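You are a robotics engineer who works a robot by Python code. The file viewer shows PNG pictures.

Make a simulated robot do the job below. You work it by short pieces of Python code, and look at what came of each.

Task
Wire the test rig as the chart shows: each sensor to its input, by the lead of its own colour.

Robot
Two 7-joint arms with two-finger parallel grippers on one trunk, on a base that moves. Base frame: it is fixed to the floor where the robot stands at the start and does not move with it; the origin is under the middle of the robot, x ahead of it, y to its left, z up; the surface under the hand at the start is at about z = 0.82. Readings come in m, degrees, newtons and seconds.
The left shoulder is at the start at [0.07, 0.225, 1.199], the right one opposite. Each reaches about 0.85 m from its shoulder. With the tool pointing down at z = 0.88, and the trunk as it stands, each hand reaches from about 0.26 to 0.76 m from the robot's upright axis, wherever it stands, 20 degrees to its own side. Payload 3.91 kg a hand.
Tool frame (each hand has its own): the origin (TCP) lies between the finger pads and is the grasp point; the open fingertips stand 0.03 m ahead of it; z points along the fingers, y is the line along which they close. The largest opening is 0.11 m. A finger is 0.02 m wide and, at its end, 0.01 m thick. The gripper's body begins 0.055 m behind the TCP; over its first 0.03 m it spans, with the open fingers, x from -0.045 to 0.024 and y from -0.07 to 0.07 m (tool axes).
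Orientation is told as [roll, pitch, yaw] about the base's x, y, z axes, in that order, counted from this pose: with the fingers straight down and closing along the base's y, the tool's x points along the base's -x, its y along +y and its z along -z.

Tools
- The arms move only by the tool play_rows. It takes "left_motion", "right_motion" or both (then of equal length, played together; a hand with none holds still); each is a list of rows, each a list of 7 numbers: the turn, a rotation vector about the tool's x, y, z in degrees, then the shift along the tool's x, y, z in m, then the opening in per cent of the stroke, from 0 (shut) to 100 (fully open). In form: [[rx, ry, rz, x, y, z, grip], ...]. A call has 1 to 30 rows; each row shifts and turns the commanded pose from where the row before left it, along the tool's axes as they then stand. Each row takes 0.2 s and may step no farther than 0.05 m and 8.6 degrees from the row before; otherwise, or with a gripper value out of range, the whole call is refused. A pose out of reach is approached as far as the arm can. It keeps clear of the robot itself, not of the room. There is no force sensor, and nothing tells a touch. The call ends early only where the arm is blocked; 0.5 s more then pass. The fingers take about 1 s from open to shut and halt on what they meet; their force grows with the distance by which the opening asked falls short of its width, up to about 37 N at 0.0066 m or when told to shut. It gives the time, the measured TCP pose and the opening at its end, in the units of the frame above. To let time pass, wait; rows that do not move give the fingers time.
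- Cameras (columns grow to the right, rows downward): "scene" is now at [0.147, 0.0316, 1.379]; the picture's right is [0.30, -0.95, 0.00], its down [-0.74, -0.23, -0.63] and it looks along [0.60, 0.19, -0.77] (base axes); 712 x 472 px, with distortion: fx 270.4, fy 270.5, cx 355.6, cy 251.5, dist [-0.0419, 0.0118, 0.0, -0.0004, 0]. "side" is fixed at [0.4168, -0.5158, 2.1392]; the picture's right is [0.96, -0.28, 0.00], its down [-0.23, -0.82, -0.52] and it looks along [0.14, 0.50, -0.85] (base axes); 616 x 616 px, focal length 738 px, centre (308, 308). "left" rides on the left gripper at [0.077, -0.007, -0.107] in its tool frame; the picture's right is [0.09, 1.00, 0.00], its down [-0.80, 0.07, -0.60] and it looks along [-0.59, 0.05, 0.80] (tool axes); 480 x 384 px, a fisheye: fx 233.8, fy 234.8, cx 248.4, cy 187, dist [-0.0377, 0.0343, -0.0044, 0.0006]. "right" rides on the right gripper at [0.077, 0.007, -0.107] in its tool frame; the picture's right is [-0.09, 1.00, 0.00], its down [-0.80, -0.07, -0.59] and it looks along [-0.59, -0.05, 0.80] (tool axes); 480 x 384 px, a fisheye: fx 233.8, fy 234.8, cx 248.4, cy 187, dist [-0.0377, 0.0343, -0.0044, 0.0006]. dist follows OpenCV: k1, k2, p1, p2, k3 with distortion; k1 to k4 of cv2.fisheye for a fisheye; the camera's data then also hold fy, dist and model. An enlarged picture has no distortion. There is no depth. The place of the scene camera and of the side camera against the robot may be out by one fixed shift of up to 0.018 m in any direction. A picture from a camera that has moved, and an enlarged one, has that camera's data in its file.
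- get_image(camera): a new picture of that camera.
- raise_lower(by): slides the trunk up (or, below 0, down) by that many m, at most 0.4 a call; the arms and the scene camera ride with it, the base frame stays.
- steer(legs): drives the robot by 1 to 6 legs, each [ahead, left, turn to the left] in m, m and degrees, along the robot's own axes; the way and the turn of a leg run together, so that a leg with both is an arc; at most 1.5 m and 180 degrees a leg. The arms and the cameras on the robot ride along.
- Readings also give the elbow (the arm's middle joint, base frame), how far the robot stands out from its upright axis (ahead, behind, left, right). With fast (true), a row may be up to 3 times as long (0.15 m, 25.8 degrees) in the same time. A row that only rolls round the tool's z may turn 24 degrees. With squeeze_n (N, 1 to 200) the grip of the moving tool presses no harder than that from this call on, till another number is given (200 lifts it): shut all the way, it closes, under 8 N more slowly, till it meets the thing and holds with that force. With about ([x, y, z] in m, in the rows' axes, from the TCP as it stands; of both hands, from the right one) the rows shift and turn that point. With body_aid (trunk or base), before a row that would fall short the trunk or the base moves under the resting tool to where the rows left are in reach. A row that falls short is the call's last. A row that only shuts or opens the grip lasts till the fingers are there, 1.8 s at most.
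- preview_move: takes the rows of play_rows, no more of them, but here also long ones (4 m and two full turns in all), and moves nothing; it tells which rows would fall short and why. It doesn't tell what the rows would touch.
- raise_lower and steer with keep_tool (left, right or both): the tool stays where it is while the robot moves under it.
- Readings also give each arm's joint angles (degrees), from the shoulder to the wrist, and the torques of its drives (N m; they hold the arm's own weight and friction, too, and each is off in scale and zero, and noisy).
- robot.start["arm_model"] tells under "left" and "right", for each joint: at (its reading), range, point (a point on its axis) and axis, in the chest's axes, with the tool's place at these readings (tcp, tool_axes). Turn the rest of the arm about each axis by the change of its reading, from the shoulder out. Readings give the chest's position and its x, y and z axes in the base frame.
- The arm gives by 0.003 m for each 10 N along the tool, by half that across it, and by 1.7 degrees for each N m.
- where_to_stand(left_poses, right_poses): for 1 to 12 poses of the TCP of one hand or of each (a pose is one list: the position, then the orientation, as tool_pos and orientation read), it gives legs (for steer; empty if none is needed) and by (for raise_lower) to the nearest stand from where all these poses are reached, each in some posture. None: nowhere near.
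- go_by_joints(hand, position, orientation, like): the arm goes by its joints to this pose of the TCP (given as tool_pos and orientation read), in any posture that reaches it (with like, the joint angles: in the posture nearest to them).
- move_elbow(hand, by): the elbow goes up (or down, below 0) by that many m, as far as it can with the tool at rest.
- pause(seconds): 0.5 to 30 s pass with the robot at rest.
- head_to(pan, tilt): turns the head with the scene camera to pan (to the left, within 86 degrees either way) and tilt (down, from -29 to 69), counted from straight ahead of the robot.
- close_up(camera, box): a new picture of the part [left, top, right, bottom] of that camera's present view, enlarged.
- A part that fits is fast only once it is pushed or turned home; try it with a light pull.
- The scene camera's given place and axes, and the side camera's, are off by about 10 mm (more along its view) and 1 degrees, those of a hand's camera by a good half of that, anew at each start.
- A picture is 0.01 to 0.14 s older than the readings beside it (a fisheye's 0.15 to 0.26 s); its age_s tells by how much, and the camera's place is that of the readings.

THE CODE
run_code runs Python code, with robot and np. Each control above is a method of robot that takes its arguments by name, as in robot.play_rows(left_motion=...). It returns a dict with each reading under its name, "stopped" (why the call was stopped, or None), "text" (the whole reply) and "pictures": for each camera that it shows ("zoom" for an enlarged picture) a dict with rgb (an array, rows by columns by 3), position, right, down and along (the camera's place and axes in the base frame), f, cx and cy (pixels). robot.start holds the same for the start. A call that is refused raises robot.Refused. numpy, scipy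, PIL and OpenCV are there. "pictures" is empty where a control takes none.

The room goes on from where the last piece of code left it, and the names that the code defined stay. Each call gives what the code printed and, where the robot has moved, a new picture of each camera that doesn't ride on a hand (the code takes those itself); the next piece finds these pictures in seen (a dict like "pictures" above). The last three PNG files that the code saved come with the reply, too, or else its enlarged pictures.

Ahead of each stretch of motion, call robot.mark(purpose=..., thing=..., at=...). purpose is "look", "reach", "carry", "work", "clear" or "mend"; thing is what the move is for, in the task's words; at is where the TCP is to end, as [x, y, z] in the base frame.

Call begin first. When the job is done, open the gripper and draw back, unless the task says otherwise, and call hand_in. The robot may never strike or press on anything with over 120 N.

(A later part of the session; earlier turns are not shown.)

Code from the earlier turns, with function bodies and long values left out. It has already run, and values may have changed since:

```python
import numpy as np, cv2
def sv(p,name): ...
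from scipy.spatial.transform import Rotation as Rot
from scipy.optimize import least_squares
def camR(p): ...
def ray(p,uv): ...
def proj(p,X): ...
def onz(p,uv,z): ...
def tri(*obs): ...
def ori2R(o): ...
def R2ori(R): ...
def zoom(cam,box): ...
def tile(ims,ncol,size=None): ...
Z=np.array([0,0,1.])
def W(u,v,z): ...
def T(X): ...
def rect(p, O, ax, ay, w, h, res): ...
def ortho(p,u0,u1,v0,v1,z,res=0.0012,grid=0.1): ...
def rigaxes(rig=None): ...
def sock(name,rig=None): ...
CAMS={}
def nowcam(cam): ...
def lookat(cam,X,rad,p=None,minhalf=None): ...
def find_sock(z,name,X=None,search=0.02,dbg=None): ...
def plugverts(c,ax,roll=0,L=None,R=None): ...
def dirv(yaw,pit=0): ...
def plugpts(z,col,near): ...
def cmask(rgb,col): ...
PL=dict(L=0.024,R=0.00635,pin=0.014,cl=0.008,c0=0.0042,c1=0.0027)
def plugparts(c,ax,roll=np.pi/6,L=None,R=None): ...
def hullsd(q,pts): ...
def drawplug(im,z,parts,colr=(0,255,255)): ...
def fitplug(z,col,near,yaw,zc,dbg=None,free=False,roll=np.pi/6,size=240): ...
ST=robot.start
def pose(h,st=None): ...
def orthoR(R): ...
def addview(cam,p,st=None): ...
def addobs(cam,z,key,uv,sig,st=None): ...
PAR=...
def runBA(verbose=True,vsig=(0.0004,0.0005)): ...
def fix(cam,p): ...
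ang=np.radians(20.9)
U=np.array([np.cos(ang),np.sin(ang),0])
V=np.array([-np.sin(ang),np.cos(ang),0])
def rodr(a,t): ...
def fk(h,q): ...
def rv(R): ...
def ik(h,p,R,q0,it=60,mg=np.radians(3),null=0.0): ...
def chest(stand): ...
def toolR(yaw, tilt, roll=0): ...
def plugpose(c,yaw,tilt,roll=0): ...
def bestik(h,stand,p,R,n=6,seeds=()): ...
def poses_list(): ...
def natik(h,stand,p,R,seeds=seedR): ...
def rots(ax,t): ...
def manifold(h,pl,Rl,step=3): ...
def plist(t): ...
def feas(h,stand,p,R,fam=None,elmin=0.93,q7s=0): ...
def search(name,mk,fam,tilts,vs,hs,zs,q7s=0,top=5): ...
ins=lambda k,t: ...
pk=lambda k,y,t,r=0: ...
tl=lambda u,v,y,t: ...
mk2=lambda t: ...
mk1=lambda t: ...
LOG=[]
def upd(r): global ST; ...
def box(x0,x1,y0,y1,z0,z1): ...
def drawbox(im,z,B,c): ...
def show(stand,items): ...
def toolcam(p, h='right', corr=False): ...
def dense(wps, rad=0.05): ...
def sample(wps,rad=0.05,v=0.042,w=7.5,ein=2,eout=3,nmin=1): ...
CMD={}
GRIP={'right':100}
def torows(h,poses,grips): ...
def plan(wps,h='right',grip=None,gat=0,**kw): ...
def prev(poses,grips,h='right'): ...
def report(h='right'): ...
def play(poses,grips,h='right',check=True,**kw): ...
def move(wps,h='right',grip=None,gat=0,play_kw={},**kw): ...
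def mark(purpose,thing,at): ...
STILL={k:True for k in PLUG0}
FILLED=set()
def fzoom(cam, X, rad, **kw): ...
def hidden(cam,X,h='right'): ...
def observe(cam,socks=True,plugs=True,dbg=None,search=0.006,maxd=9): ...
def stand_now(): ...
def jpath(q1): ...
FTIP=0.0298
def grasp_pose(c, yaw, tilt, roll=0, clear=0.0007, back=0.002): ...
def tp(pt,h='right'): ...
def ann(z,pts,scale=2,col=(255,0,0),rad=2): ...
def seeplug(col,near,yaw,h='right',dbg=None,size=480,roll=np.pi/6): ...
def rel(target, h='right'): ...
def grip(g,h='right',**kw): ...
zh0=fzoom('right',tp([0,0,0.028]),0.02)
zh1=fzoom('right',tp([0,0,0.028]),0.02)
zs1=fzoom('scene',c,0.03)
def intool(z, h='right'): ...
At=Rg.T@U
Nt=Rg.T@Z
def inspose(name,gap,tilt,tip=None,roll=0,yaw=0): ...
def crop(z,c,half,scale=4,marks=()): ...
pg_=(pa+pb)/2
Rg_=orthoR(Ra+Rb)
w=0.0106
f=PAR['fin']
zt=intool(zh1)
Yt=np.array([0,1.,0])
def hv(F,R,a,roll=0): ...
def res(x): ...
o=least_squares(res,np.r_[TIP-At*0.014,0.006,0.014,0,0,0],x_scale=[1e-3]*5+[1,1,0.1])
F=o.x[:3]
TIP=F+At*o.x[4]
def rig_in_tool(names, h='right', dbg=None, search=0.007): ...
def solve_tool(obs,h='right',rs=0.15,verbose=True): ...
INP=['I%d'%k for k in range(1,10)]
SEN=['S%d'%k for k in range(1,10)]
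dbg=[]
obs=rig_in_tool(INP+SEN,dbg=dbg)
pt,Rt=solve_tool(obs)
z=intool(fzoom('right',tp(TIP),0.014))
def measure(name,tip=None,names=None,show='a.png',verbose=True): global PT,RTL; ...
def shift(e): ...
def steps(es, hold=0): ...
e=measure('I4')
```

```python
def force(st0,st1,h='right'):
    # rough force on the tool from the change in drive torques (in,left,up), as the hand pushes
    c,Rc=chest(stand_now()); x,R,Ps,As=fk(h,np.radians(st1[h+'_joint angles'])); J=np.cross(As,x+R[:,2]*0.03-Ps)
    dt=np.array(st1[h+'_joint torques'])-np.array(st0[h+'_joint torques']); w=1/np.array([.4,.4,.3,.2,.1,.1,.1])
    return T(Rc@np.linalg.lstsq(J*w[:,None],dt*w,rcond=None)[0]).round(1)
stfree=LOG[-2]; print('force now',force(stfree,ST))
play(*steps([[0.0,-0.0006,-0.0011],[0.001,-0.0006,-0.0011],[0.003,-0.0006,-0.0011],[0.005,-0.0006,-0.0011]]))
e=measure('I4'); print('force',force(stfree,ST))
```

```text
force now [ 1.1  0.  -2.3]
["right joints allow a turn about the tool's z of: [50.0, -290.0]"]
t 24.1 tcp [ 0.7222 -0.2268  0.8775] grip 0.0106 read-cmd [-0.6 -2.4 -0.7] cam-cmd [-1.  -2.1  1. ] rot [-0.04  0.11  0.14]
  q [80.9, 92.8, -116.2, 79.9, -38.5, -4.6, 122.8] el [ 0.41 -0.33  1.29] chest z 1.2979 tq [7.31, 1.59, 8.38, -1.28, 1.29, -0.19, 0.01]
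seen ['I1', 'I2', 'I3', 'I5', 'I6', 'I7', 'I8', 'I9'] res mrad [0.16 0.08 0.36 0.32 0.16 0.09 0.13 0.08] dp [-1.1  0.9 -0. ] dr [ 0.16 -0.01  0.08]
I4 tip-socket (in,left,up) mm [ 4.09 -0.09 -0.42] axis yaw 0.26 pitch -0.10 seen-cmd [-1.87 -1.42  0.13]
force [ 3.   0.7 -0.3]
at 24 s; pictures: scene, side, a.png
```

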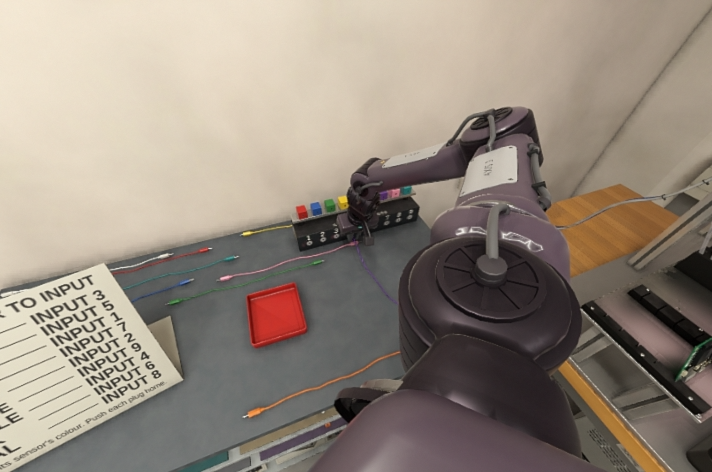

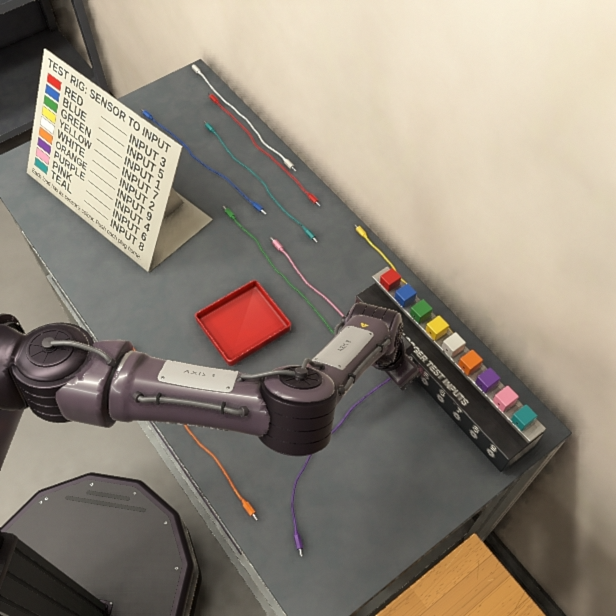

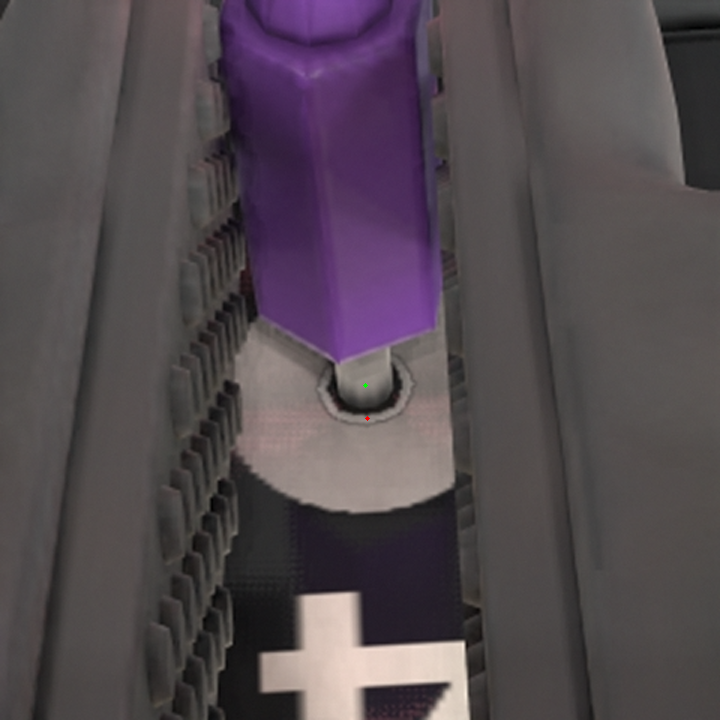

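```python
e=measure('I4',show=None)
play(*steps([[0.003,0,0],[0.006,0,0],[0.009,0,0],[0.0105,0,0]],hold=2))
e=measure('I4'); print('force',force(stfree,ST))
```

```text
seen ['I1', 'I2', 'I3', 'I5', 'I6', 'I7', 'I8', 'I9'] res mrad [0.16 0.08 0.36 0.31 0.16 0.09 0.13 0.08] dp [-1.1  0.9 -0. ] dr [ 0.16 -0.01  0.08]
I4 tip-socket (in,left,up) mm [ 4.09 -0.09 -0.42] axis yaw 0.26 pitch -0.10 seen-cmd [-1.87 -1.42  0.13]
["right joints allow a turn about the tool's z of: [50.0, -290.0]"]
t 25.4 tcp [ 0.7308 -0.2271  0.8803] grip 0.0106 read-cmd [-2.6 -2.8  2.1] cam-cmd [-2.7 -1.9  0.3] rot [-0.18  0.9   0.23]
  q [80.8, 90.8, -115.9, 76.7, -39.5, -2.7, 122.6] el [ 0.42 -0.32  1.29] chest z 1.2987 tq [9.44, 1.63, 10.36, -2.21, 2.85, -1.0, 0.01]
seen ['I1', 'I2', 'I3', 'I5', 'I6', 'I7', 'I8', 'I9'] res mrad [0.19 0.14 0.09 0.13 0.39 0.28 0.04 0.04] dp [-1.6  1.  -0.5] dr [0.11 0.   0.05]
I4 tip-socket (in,left,up) mm [11.9  -0.07 -0.37] axis yaw 0.29 pitch -0.85 seen-cmd [-4.19 -1.32  0.7 ]
force [8.9 1.  0.2]
at 25 s; pictures: scene, side, a.png
```

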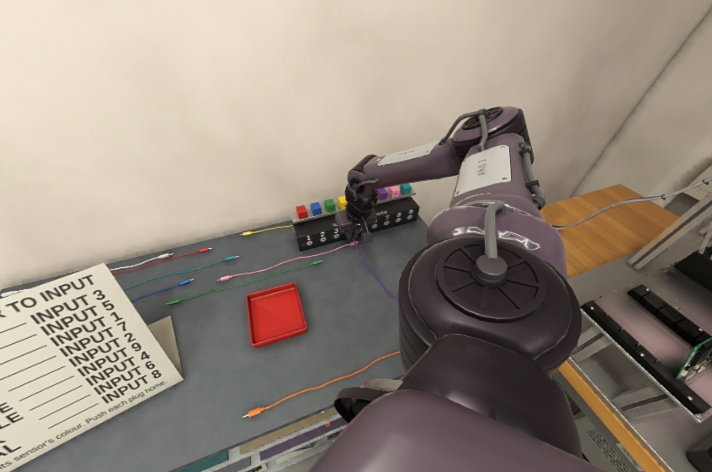

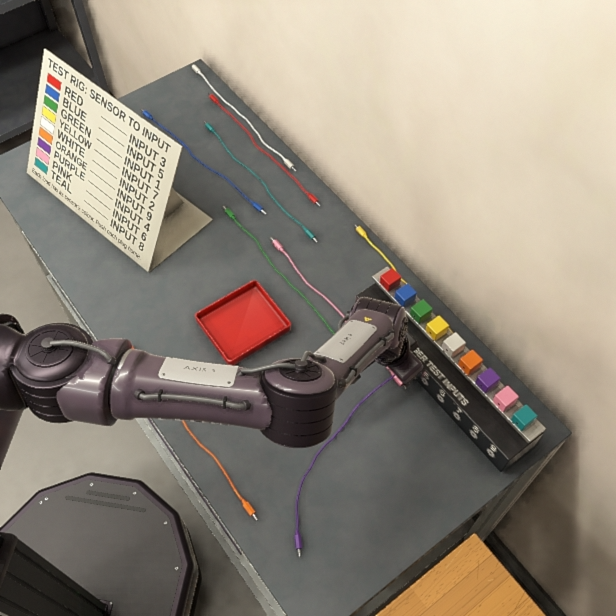

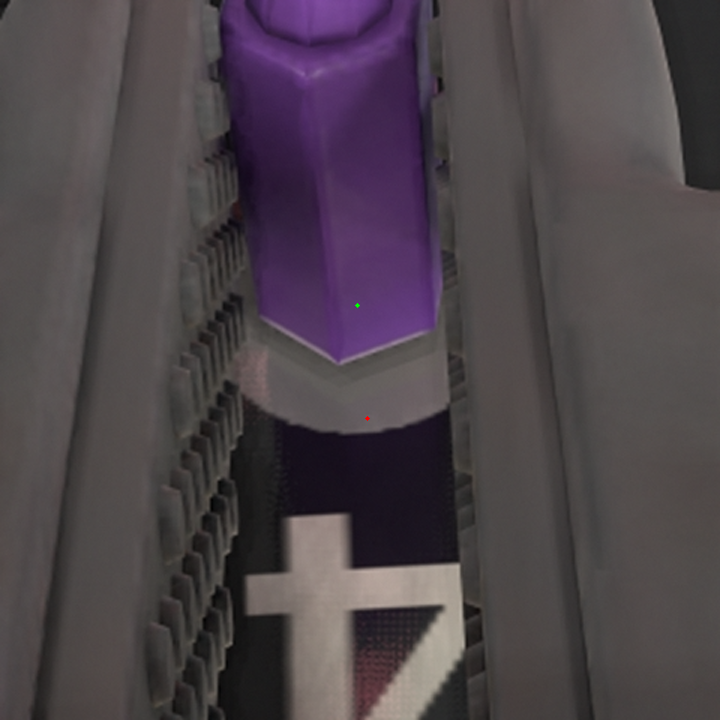

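```python
play(*steps([[0.002,0,0],[0.004,0,0],[0.0055,0,0]],hold=1))
e=measure('I4'); print('force',force(stfree,ST))
nowcam('side'); nowcam('scene'); zd=fzoom('side',sock('I4')-U*0.01,0.03); sv(zd,'b.png')
```

```text
["right joints allow a turn about the tool's z of: [40.0, -290.0]"]
t 26.3 tcp [ 0.7339 -0.2261  0.8787] grip 0.0106 read-cmd [-4.9 -1.8  0.5] cam-cmd [-6.6 -2.2  0.6] rot [-0.15  1.35  0.13]
  q [80.6, 89.8, -115.9, 75.4, -39.8, -1.8, 122.7] el [ 0.43 -0.32  1.28] chest z 1.2967 tq [10.4, 0.75, 11.24, -4.87, 4.15, -1.64, -0.03]
seen ['I1', 'I2', 'I3', 'I5', 'I6', 'I7', 'I8', 'I9'] res mrad [0.2  0.12 0.11 0.12 0.33 0.47 0.1  0.09] dp [-1.2  0.7  0.3] dr [ 0.1  -0.    0.11]
I4 tip-socket (in,left,up) mm [14.42 -0.05 -0.51] axis yaw 0.30 pitch -1.27 seen-cmd [-6.95 -1.31  0.85]
force [17.   0.1 -4.5]
at 26 s; pictures: scene, side, a.png, b.png
```

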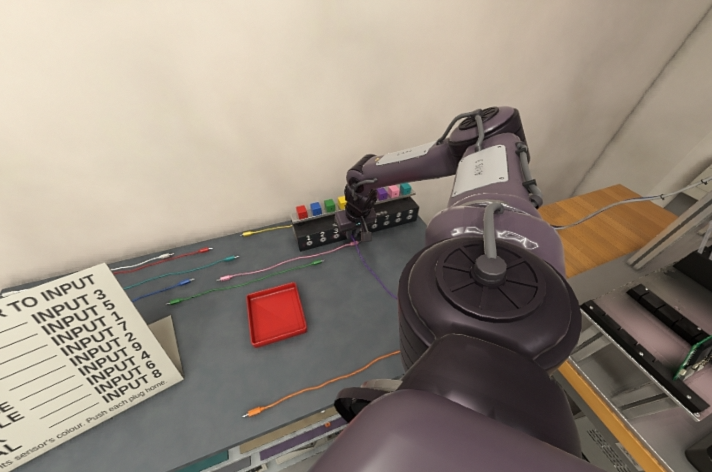

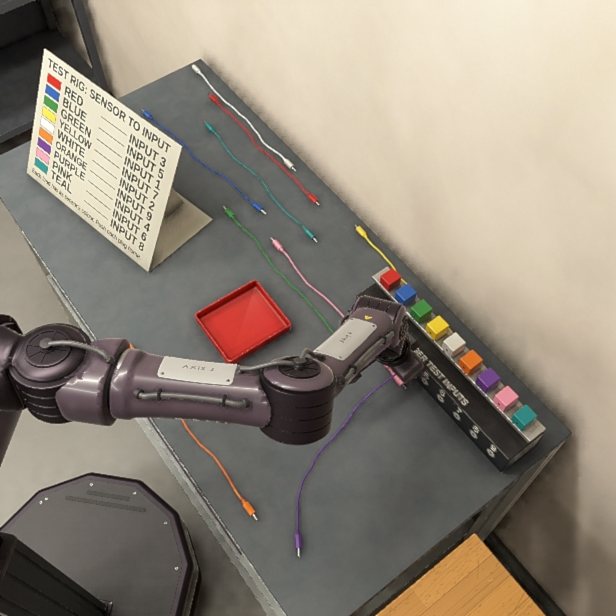

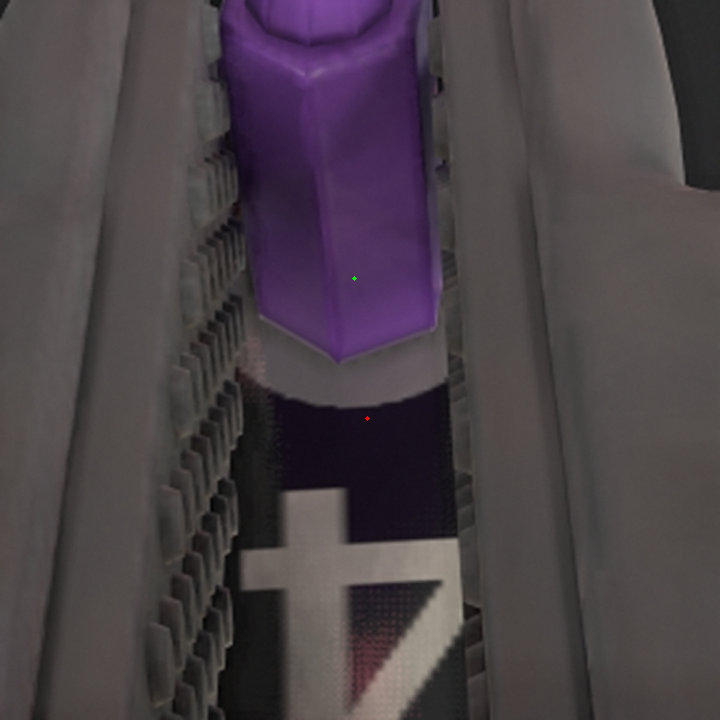

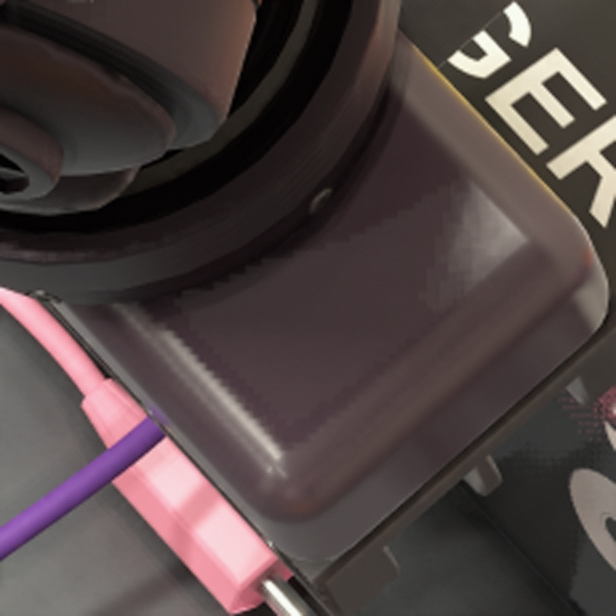

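```python
play(*steps([[0.0013,0,0],[0.0025,0,0]],hold=1))
e=measure('I4'); print('force',force(stfree,ST))
def rigcheck():
    nowcam('side'); o=[]
    for nme in ('S1','S5','S9'):
        z=fzoom('side',sock(nme),0.025); uv,sc=find_sock(z,nme,search=0.008); q=proj(z,sock(nme)); s=z['f']/((sock(nme)-z['position'])@z['along'])
        o.append((nme,round(float(sc),2),((uv-q)/s*1000).round(2).tolist()))
    print('rig in side view, mm off',o)
rigcheck()
```

```text
["right joints allow a turn about the tool's z of: [50.0, -290.0]"]
t 27.0 tcp [ 0.7341 -0.2262  0.8786] grip 0.0106 read-cmd [-7.2 -1.8  0.4] cam-cmd [-8.3 -0.7  0.3] rot [-0.13  1.67  0.24]
  q [80.5, 89.4, -115.9, 74.6, -40.1, -1.1, 122.5] el [ 0.43 -0.32  1.29] chest z 1.2974 tq [12.04, 1.45, 12.47, -6.39, 5.05, -2.37, -0.05]
seen ['I1', 'I2', 'I3', 'I5', 'I6', 'I7', 'I8', 'I9'] res mrad [0.35 0.06 0.35 0.05 0.18 0.12 0.07 0.21] dp [-1.5  0.   0.4] dr [-0.    0.    0.02]
I4 tip-socket (in,left,up) mm [14.49  0.01 -0.89] axis yaw 0.34 pitch -1.64 seen-cmd [-9.2  -1.26  0.72]
force [20.8 -1.  -2.7]
rig in side view, mm off [('S1', 0.96, [0.12, 0.14]), ('S5', 0.94, [-0.07, -0.02]), ('S9', 0.95, [-0.09, -0.13])]
at 27 s; pictures: scene, side, a.png
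```

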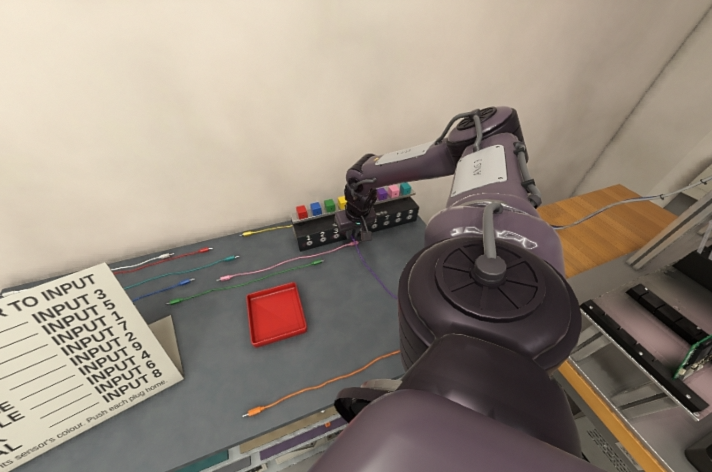

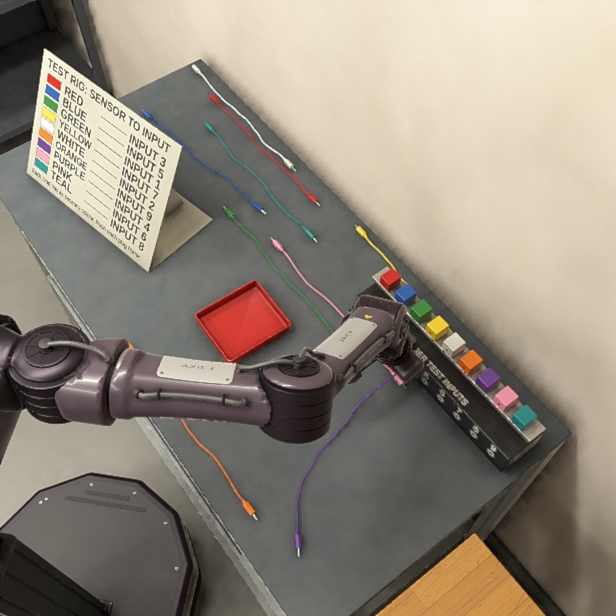

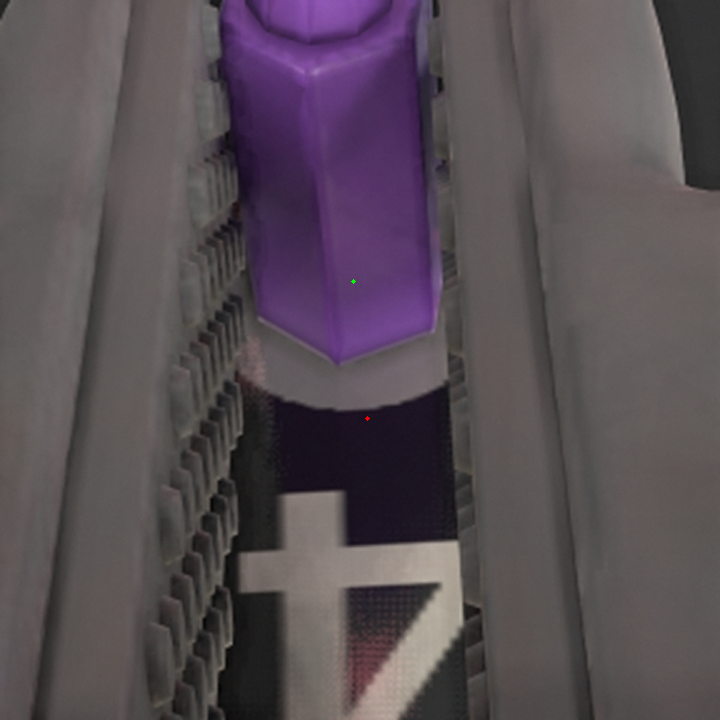

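```python
mark('work','purple plug in input 4, light pull',shift([-0.0115,0,0])[0])
play(*steps([[-0.005,0,0],[-0.0095,0,0],[-0.0115,0,0]],hold=1))
e=measure('I4'); print('force',force(stfree,ST))
```

```text
["right joints allow a turn about the tool's z of: [50.0, -290.0]"]
t 27.9 tcp [ 0.7332 -0.2267  0.8787] grip 0.0106 read-cmd [ 3.4 -2.3  0.5] cam-cmd [ 1.9 -1.5 -0. ] rot [0.03 0.38 0.14]
  q [80.3, 91.3, -115.5, 77.4, -38.8, -3.2, 122.7] el [ 0.42 -0.32  1.29] chest z 1.2987 tq [7.23, 2.26, 7.92, -0.77, 1.34, -0.25, 0.0]
seen ['I1', 'I2', 'I3', 'I5', 'I6', 'I7', 'I8', 'I9'] res mrad [0.12 0.17 0.49 0.17 0.04 0.11 0.09 0.09] dp [-0.9  0.8 -0.3] dr [-0.06  0.01 -0.06]
I4 tip-socket (in,left,up) mm [14.51  0.04 -0.77] axis yaw 0.17 pitch -0.40 seen-cmd [ 1.7  -1.13 -0.01]
force [ 2.8  0.8 -0.7]
at 28 s; pictures: scene, side, a.png
```

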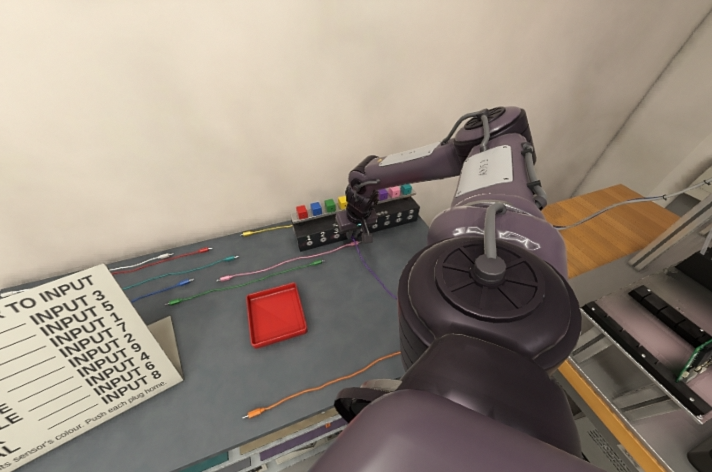

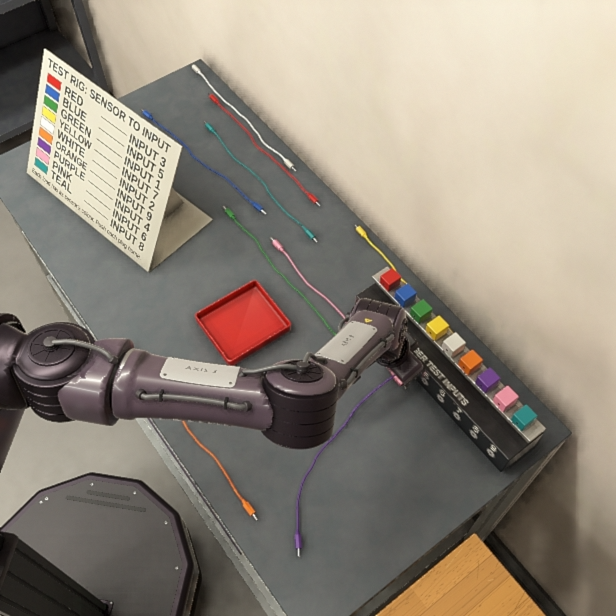

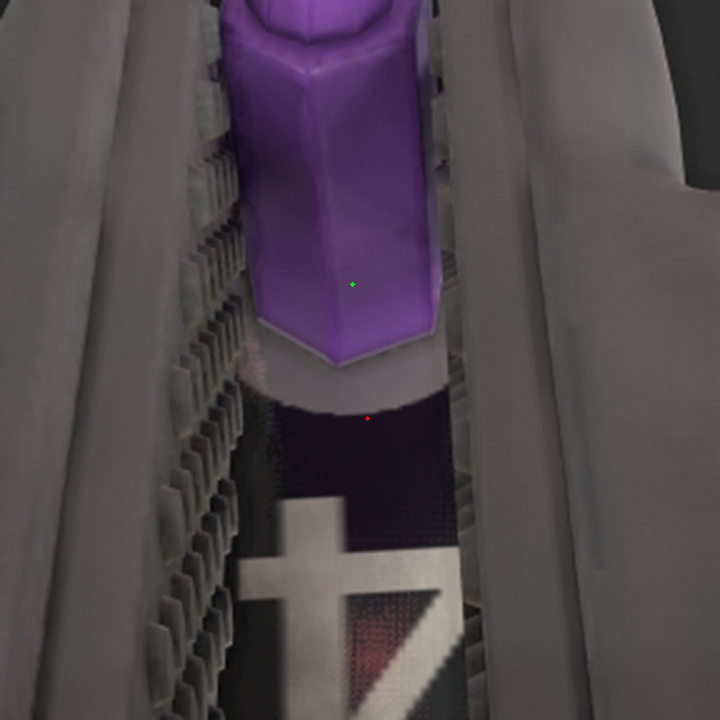

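```python
play(*steps([[-0.0015,0,0],[-0.003,0,0]],hold=2))
e=measure('I4'); print('force',force(stfree,ST))
```

```text
["right joints allow a turn about the tool's z of: [50.0, -290.0]"]
t 28.8 tcp [ 0.7329 -0.2266  0.8786] grip 0.0106 read-cmd [ 6.1 -2.2  0.4] cam-cmd [ 4.5 -1.6 -0.2] rot [ 0.07 -0.06 -0.02]
  q [80.3, 92.0, -115.4, 78.4, -38.2, -4.1, 122.8] el [ 0.42 -0.32  1.29] chest z 1.2976 tq [5.91, 2.77, 7.1, 0.79, 0.01, 0.57, -0.09]
seen ['I1', 'I2', 'I3', 'I5', 'I6', 'I7', 'I8', 'I9'] res mrad [0.1  0.35 0.46 0.06 0.09 0.26 0.06 0.07] dp [-0.9  0.8 -0.3] dr [ 0.15 -0.01  0.04]
I4 tip-socket (in,left,up) mm [14.46  0.06 -0.5 ] axis yaw 0.11 pitch 0.19 seen-cmd [ 4.36 -1.14 -0.14]
force [-4.7  1.2  3.6]
at 29 s; pictures: scene, side, a.png
```

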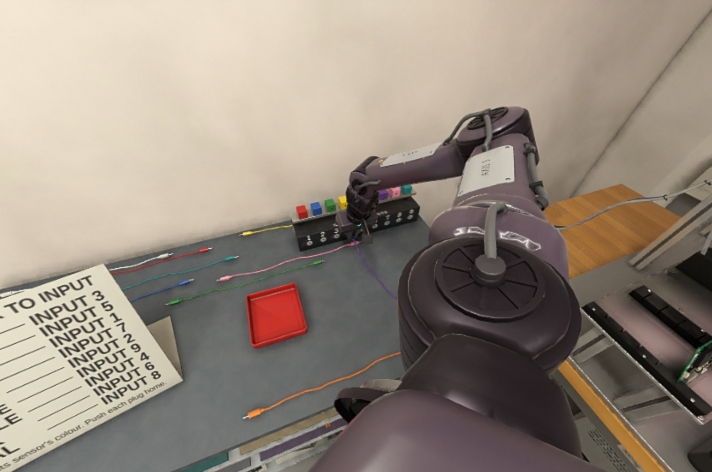

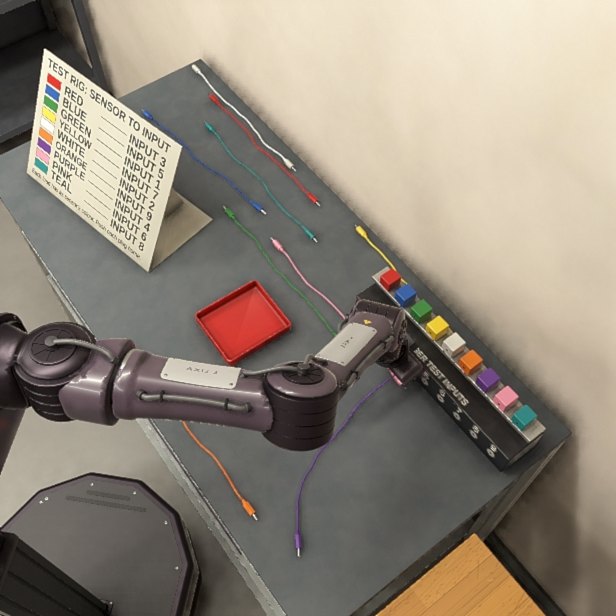

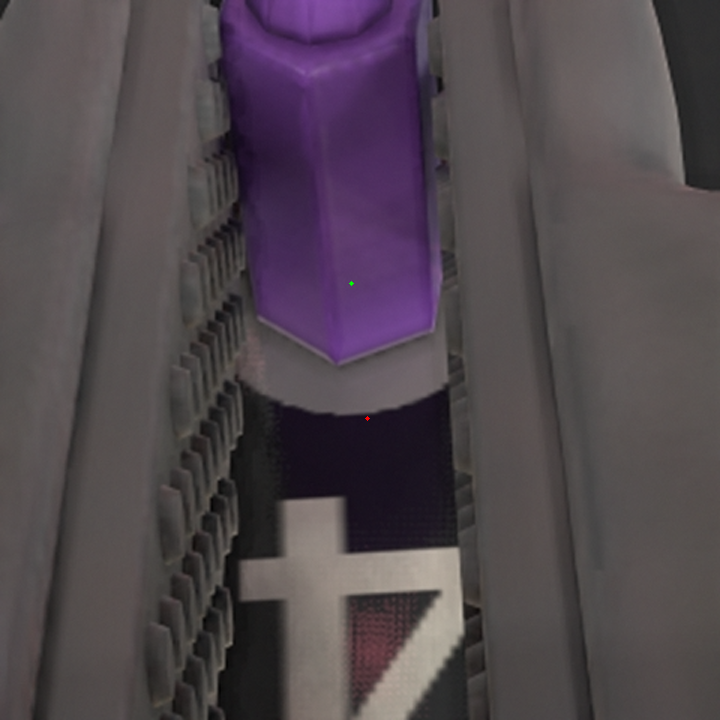

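```python
FILLED.add('I4')
# calibrate the plug's apparent size from this seated plug
los=TIP-intool(CAMS['right'])['position']; los/=np.linalg.norm(los); TIP_true=TIP-los*0.0007; print('true tip',TIP_true,(TIP_true-[0,0,FTIP])@At,(TIP_true-[0,0,FTIP])@Nt)
def tool_now(h='right'):
    pa,Ra=pose(h); pb,Rb=toolcam(CAMS[h],h); return (pa+pb)/2,orthoR(Ra+Rb)
def inworld(z,P,h='right'):
    q=intool(z,h); p,R=P; q['position']=p+R@q['position']; q['right'],q['down'],q['along']=[R@q[k] for k in('right','down','along')]; return q
def release_then(wps,opening=23,**kw):
    GRIP['right']=opening; po,gr=plan(wps,**kw); po=[CMD['right']]+po; gr=[opening]+gr; return po,gr
def up_out(d=0.06):
    p,R=CMD['right']; return (p-R[:,2]*d,R)
def to_pre(c,yaw,tilt,roll=0,d=0.035):
    g=grasp_pose(c,yaw,tilt,roll,clear=0.0); return g,[(g[0]-g[1][:,2]*(d+0.05),g[1]),(g[0]-g[1][:,2]*d,g[1])]
g,pre=to_pre(PAR['plugs']['orangeL'],91,20)
mark('clear','purple plug in input 4',up_out()[0]); grip(23)
mark('reach','orange lead',g[0])
po,gr=plan([up_out(0.09)]+pre,rad=[0,0.05,0.04,0]); print(len(po)); play(po,gr)
def seeplug(col,near,yaw,h='right',dbg=None,size=480,roll=np.pi/6):
    nowcam(h); z=inworld(fzoom(h,near,0.035),tool_now(h)); r=fitplug(z,col,near,np.radians(yaw)+ang,PAR['zp'],dbg,size=size,roll=roll)
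    print('plug',T(r[0]),'yaw %.1f'%np.degrees(r[1]-ang),'fit %.2f'%r[3],'off',(T(r[0]-near)*1000).round(1)); return r[0],np.degrees(r[1]-ang)
def rel(target,h='right'):
    pc,Rc=tool_now(h); return CMD[h][0]+(target[0]-pc), target[1]@Rc.T@CMD[h][1]
dbg=[]; c,y=seeplug('orange',PAR['plugs']['orangeL'],91,dbg=dbg)
nowcam('side'); nowcam('scene'); zd=fzoom('side',sock('I4')-U*0.015,0.03); zs=fzoom('scene',sock('I4')-U*0.015,0.03)
sv(tile([dbg[0],cv2.resize(zd['rgb'],(480,480)),zs['rgb'][:,116:596]],3),'a.png')
```

```text
true tip [-0.0271 -0.      0.0395] 0.02875864780742748 0.00017180569387996
t 29.9 tcp [ 0.7289 -0.2271  0.877 ] grip 0.0256 read-cmd [ 2.  -2.7 -1.2] cam-cmd [ 3.2 -1.4 -0.4] rot [ 0.   -0.07  0.04]
  q [80.2, 92.0, -115.5, 78.7, -38.3, -4.1, 122.9] el [ 0.42 -0.32  1.29] chest z 1.2975 tq [6.25, 2.82, 7.53, -0.54, 0.46, -0.2, -0.05]
19
["right joints allow a turn about the tool's z of: [80.0, -270.0]"]
t 34.7 tcp [0.3458 0.1138 0.884 ] grip 0.0256 read-cmd [ 1.3 -2.5 -1.1] cam-cmd [ 1.4 -0.8 -0.4] rot [-0.03 -0.17 -0.31]
  q [77.2, 64.0, -118.9, 129.5, -36.9, -31.6, 90.4] el [ 0.49 -0.2   1.26] chest z 1.3003 tq [8.68, 1.34, 5.22, 4.01, 0.69, 0.12, -0.02]
plug [0.3451 0.139  0.8268] yaw 91.9 fit 0.12 off [ 1.  -1.5  0. ]
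at 35 s; pictures: scene, side, a.png
```

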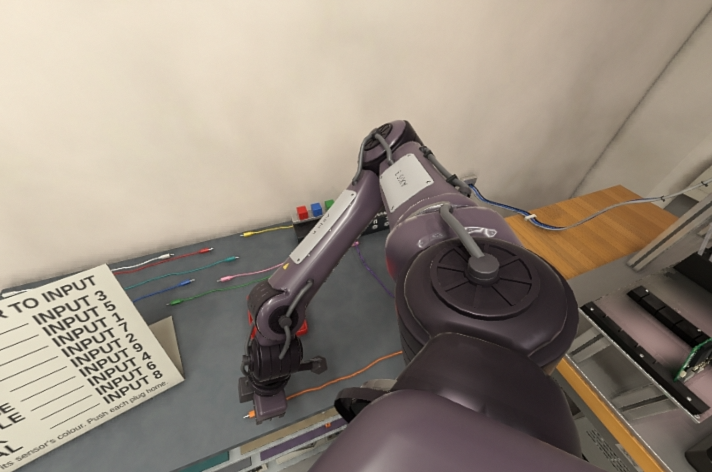

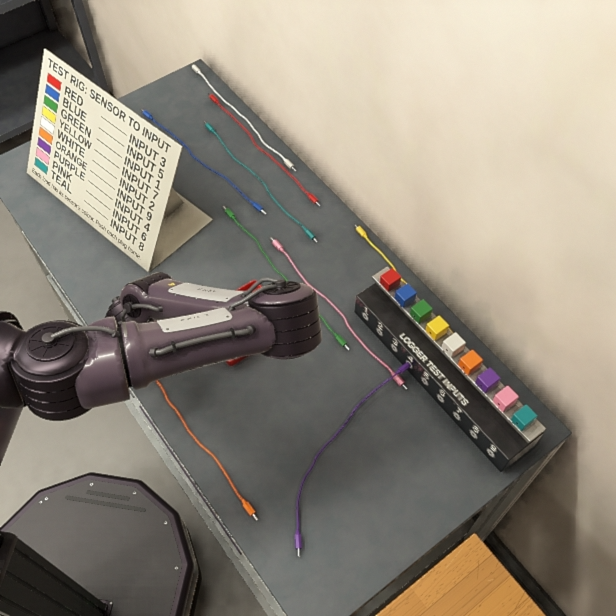

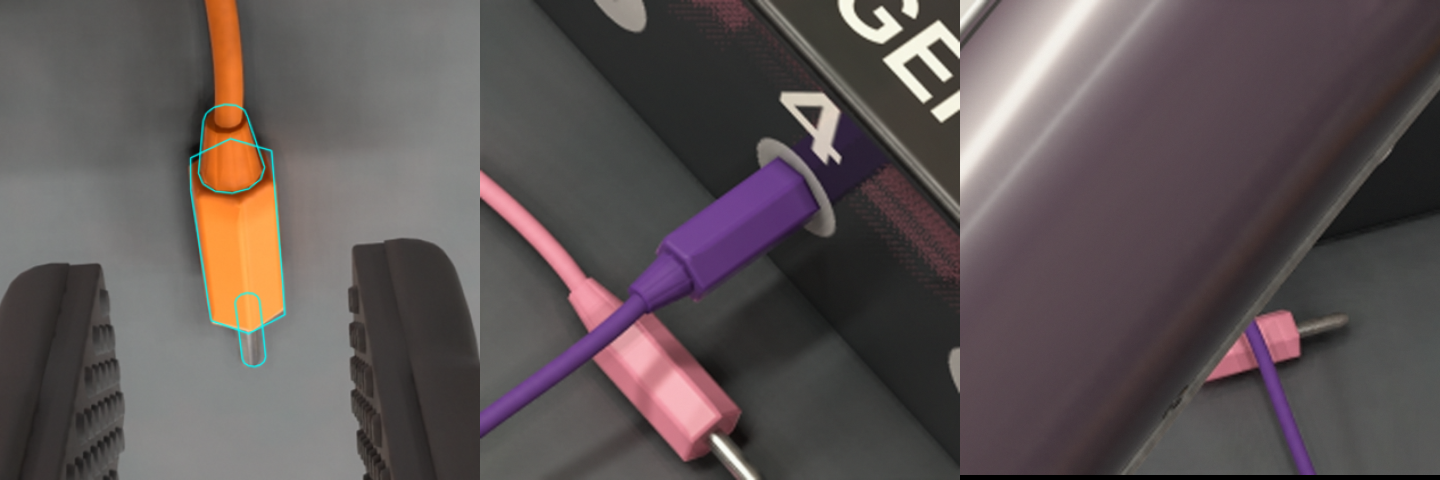

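```python
def pick(c,y,tilt,roll=0,clear=-0.0003,thing=''):
    global At,Nt,Yt,PICK
    g=grasp_pose(c,y,tilt,roll,clear=clear); mark('reach',thing,g[0])
    po,gr=plan([rel(g)],v=0.02,ein=1,eout=2); play(po,gr)
    z0=fzoom('right',tp([-0.008,0,0.032]),0.026); st0=ST
    grip(0); z1=fzoom('right',tp([-0.008,0,0.032]),0.026)
    R=toolR(0,tilt,roll); At=R.T@U; Nt=R.T@Z; Yt=R.T@V
    nowcam('scene'); zs=fzoom('scene',c+dirv(np.radians(y)+ang)*0.008,0.03)
    PICK=dict(z0=z0,z1=z1,zs=zs,P=tool_now(),w=ST['right_grip_width'],c=c,y=y)
    sv(tile([z0,z1]+([zs['rgb'][:,116:596]] if zs else []),3),'a.png')
pick(c,y,20,thing='orange lead'); STILL['orangeL']=STILL['orangeR']=False
from scipy.ndimage import map_coordinates
def fit_inhand(z,col,F0=None,dbg=None,Reff=None,axis=None,ylock=True):
    z=intool(z); Reff=Reff or PL.get('Reff',0.006); A=At if axis is None else axis; N=np.cross(A,Yt); N/=np.linalg.norm(N); Y=np.cross(N,A)
    def verts(x):
        a=x[3]+np.pi/6+np.arange(6)*np.pi/3; ring=Reff*(np.outer(np.cos(a),Y)+np.outer(np.sin(a),N)); return np.r_[x[:3]+ring,x[:3]+ring-A*PL['L']]
    F0=np.array([0,0,FTIP])+At*0.0147 if F0 is None else F0; s=z['f']/np.linalg.norm(F0-z['position'])
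    m=cv2.morphologyEx(cv2.morphologyEx(cmask(z['rgb'],col),cv2.MORPH_CLOSE,np.ones((7,7),np.uint8)),cv2.MORPH_OPEN,cv2.getStructuringElement(cv2.MORPH_ELLIPSE,(int(.0045*s)|1,)*2))
    n,lab,st,cen=cv2.connectedComponentsWithStats(m); q=proj(z,F0-A*0.008); i=min(range(1,n),key=lambda i:np.hypot(*(cen[i]-q)))
    P=max(cv2.findContours((lab==i).astype(np.uint8),cv2.RETR_EXTERNAL,cv2.CHAIN_APPROX_NONE)[0],key=len)[:,0].astype(float)
    da=proj(z,F0+A*0.001)-proj(z,F0); da/=np.linalg.norm(da); t=P@da; P=P[t>t.max()-0.013*s]
    best=None
    for r0 in (-0.35,0,0.35):
        o=least_squares(lambda x:np.r_[hullsd(proj(z,verts(x)),P)/s*1000,(x[:3]-F0)/0.002*0.3],np.r_[F0,r0],loss='cauchy',f_scale=0.3,x_scale=[1e-3]*3+[0.1])
        if best is None or o.cost<best.cost: best=o
    x=best.x; im=cv2.GaussianBlur(z['rgb'].astype(np.float32),(0,0),0.8)
    if col=='white': ch=im.min(2)
    else: ch=im.max(2)-im.min(2)
    for it in range(3):
        q=proj(z,verts(x)); hidx=cv2.convexHull(q.astype(np.float32),returnPoints=False)[:,0]; E=[]
        for a,b in zip(hidx,np.roll(hidx,-1)):
            if a>=6 and b>=6: continue
            if a>=6: a,b=b,a
            d=q[b]-q[a]; ln=np.linalg.norm(d); nn=np.array([d[1],-d[0]])/ln; nn*=np.sign(nn@(q[a]-q.mean(0)))
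            for f_ in (np.linspace(0.08,0.6,24) if b>=6 else np.linspace(0.15,0.85,int(ln/4)+1)):
                c_=q[a]+d*f_; k=np.arange(-4,4.01,0.25); pts=c_+k[:,None]*nn
                v=np.mean([map_coordinates(ch,(pts+d/ln*j)[:,::-1].T,order=1) for j in(-1,0,1)],0); gk=-(v[4:]-v[:-4]); j=gk.argmax()
                if 0<j<len(gk)-1 and gk[j]>2:
                    w_=np.maximum(gk-0.6*gk[j],0)*(np.abs(np.arange(len(gk))-j)<8); E.append(c_+nn*(w_@k[2:-2])/w_.sum())
        E=np.array(E); o=least_squares(lambda x:np.r_[hullsd(proj(z,verts(x)),E)/s*1000,(x[:3]-F0)/0.003*0.1],x,loss='cauchy',f_scale=0.06,x_scale=[1e-3]*3+[0.1]); x=o.x
    tip=x[:3]+A*PL['pin']; d=tip-[0,0,FTIP]
    print('in hand: ahead %.2f side %.2f height %.2f roll %.0f rms %.3f'%(d@At*1e3,d@Yt*1e3,d@Nt*1e3,np.degrees(x[3]),np.median(np.abs(o.fun[:-3]))))
    if dbg is not None:
        im=ann(z,[tip],scale=2); q=(proj(z,verts(x))+0.5)*2-0.5; cv2.polylines(im,[(cv2.convexHull(q.astype(np.float32))*16).astype(np.int32)],True,(0,255,255),1,cv2.LINE_AA,4)
        for e_ in E: im[int(round((e_[1]+.5)*2-.5)),int(round((e_[0]+.5)*2-.5))]=(255,0,0)
        dbg.append(im)
    return tip
dbg=[]
fit_inhand(zh1,'purple',dbg=dbg); fit_inhand(zh0,'purple'); fit_inhand(PICK['z0'],'orange'); fit_inhand(PICK['z1'],'orange',dbg=dbg); sv(tile(dbg,2),'b.png')
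```

```text
["right joints allow a turn about the tool's z of: [90.0, -270.0]"]
t 35.9 tcp [0.3458 0.1255 0.8536] grip 0.0256 read-cmd [ 1.7 -3.   0.9] cam-cmd [ 3.1 -2.6 -1.5] rot [-0.1   0.26  0.13]
  q [73.1, 59.2, -119.2, 123.1, -32.1, -30.5, 86.6] el [ 0.49 -0.18  1.24] chest z 1.3003 tq [8.76, 0.9, 5.9, 4.21, 0.54, 0.11, -0.03]
t 36.9 tcp [0.346  0.1256 0.8537] grip 0.0106 read-cmd [ 1.8 -2.9  1. ] cam-cmd [ 2.4 -2.   0.4] rot [-0.21  0.27  0.11]
  q [73.2, 59.2, -119.1, 123.2, -32.3, -30.4, 86.8] el [ 0.5  -0.18  1.24] chest z 1.3003 tq [9.58, 0.94, 5.69, 4.04, 0.67, 0.02, -0.05]
in hand: ahead 31.60 side -0.20 height -1.88 roll 7 rms 0.047
in hand: ahead 31.11 side -0.70 height -3.03 roll 9 rms 0.016
in hand: ahead 28.82 side 0.34 height 2.28 roll -8 rms 0.031
in hand: ahead 33.56 side -0.24 height -1.75 roll -6 rms 0.048
at 37 s; pictures: scene, side, a.png, b.png
```

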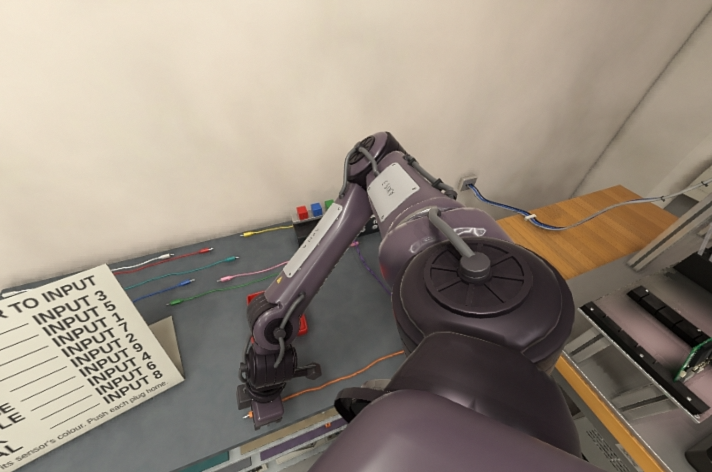

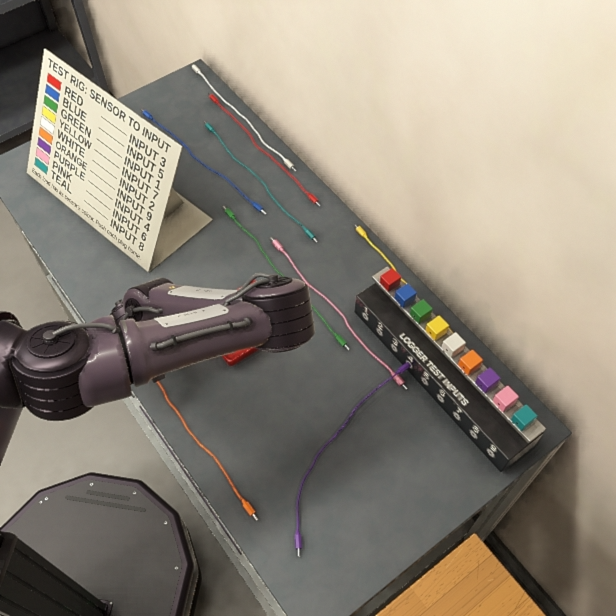

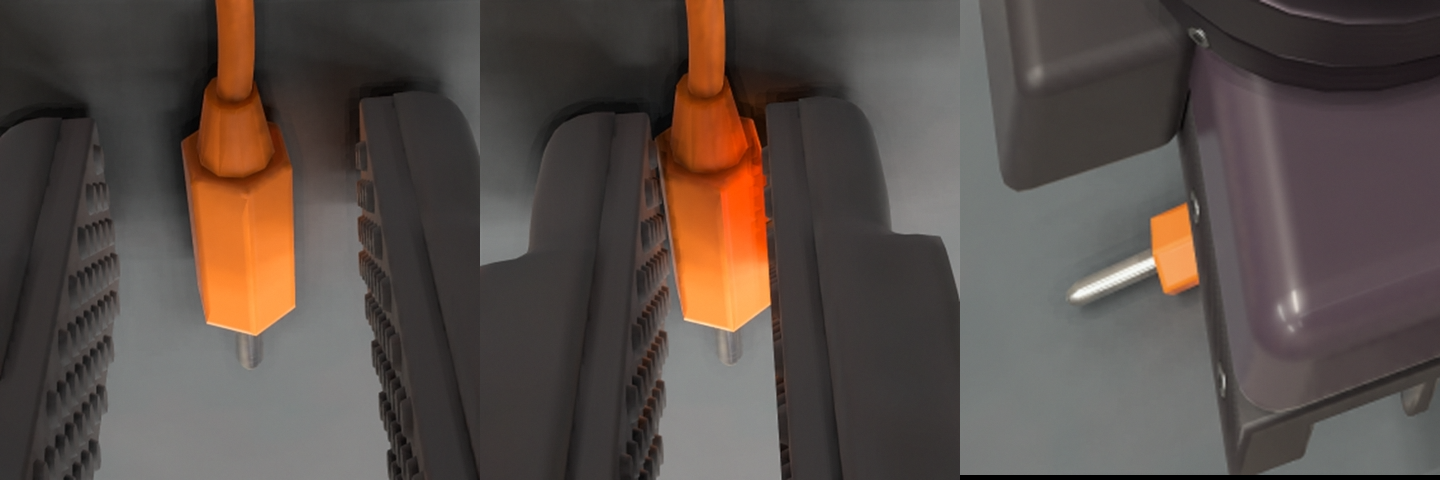

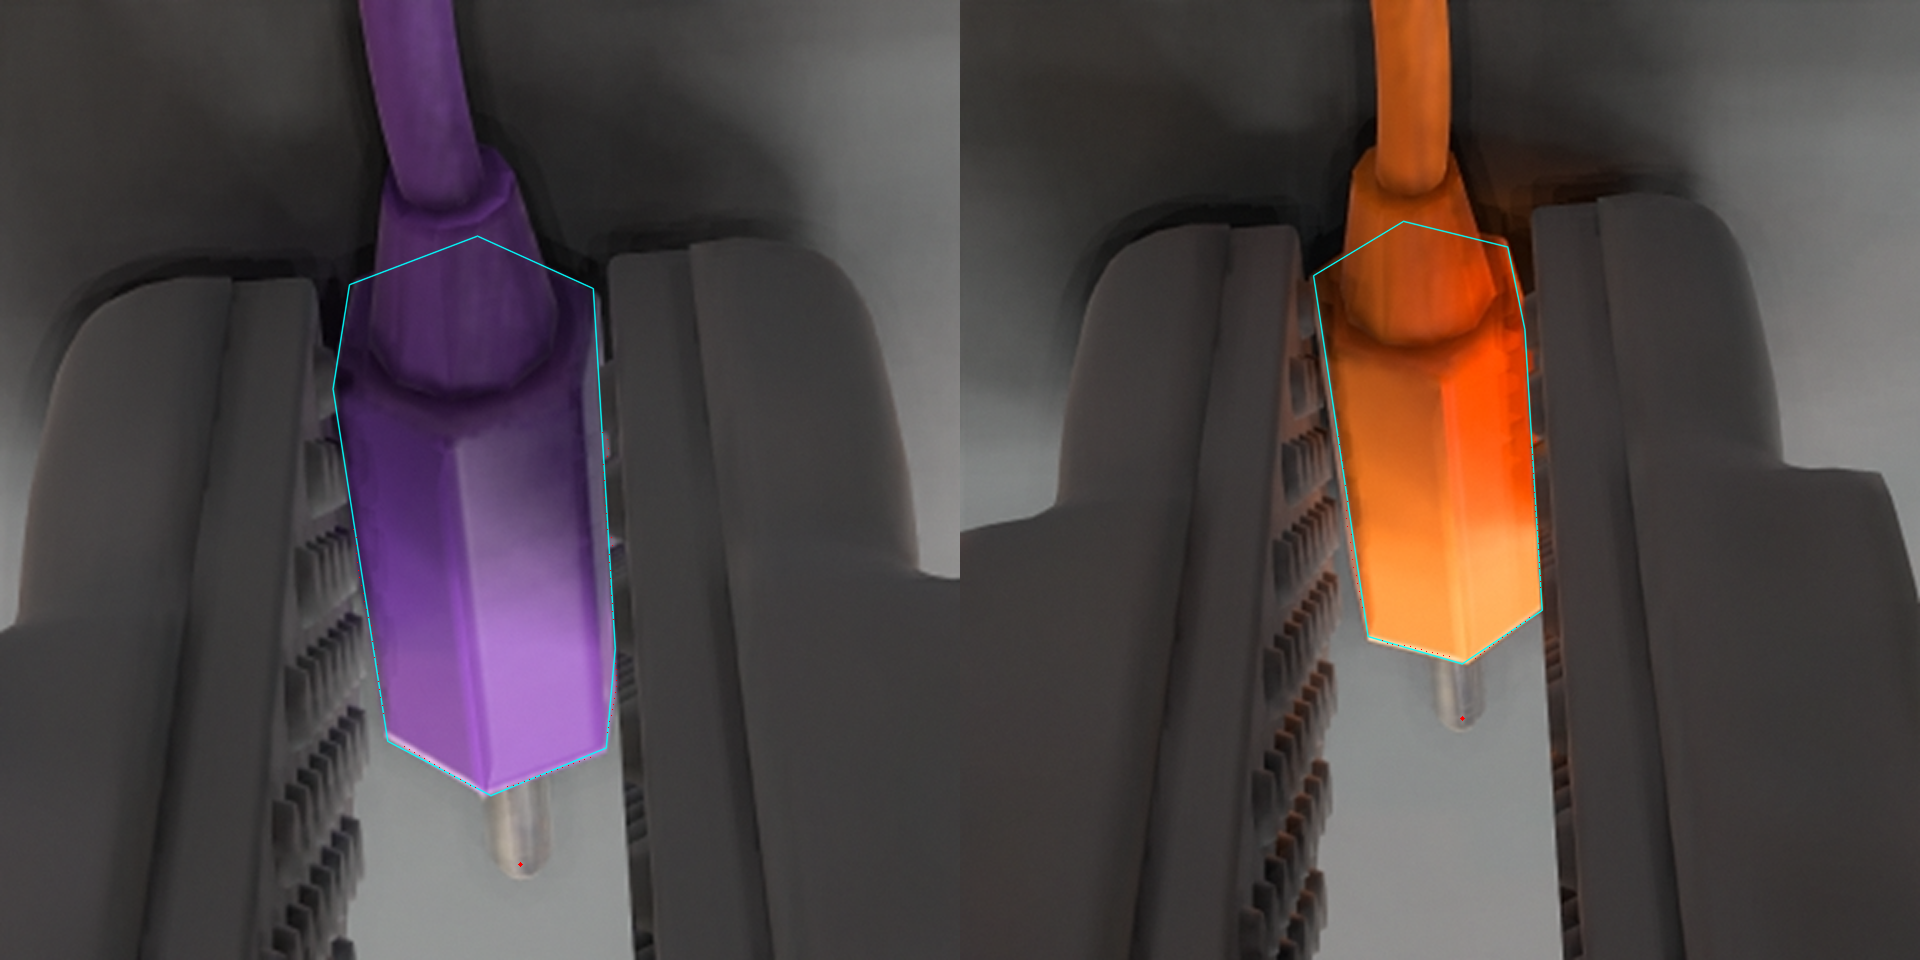

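```python
zsc=[fzoom('right',tp([0.02,yy,-0.06]),0.006) for yy in(-0.047,-0.026,0.026,0.047)]
pf=intool(CAMS['right']); guess=[(90,248.5),(146,251.5),(341,244),(406.5,233)]
zz=[intool(zoom('right',[u-15,v-15,u+15,v+15])) for u,v in guess]
sv(tile([cv2.resize(z['rgb'],(240,240)) for z in zz],4),'a.png')
sv(tile([crop(zs1,(400,240),120,3),crop(PICK['zs'],(300,290),120,3),crop(PICK['zs'],(360,100),100,3)],3),'b.png')
for z in zz:
    d=ray(z,(240,240)); o=z['position']; print(o+d*(0.02-o[0])/d[0])
```

```text
[ 0.02   -0.0503 -0.0625]
[ 0.02   -0.0279 -0.0621]
[ 0.02    0.027  -0.0624]
[ 0.02    0.0496 -0.0622]
at 37 s; pictures: a.png
```

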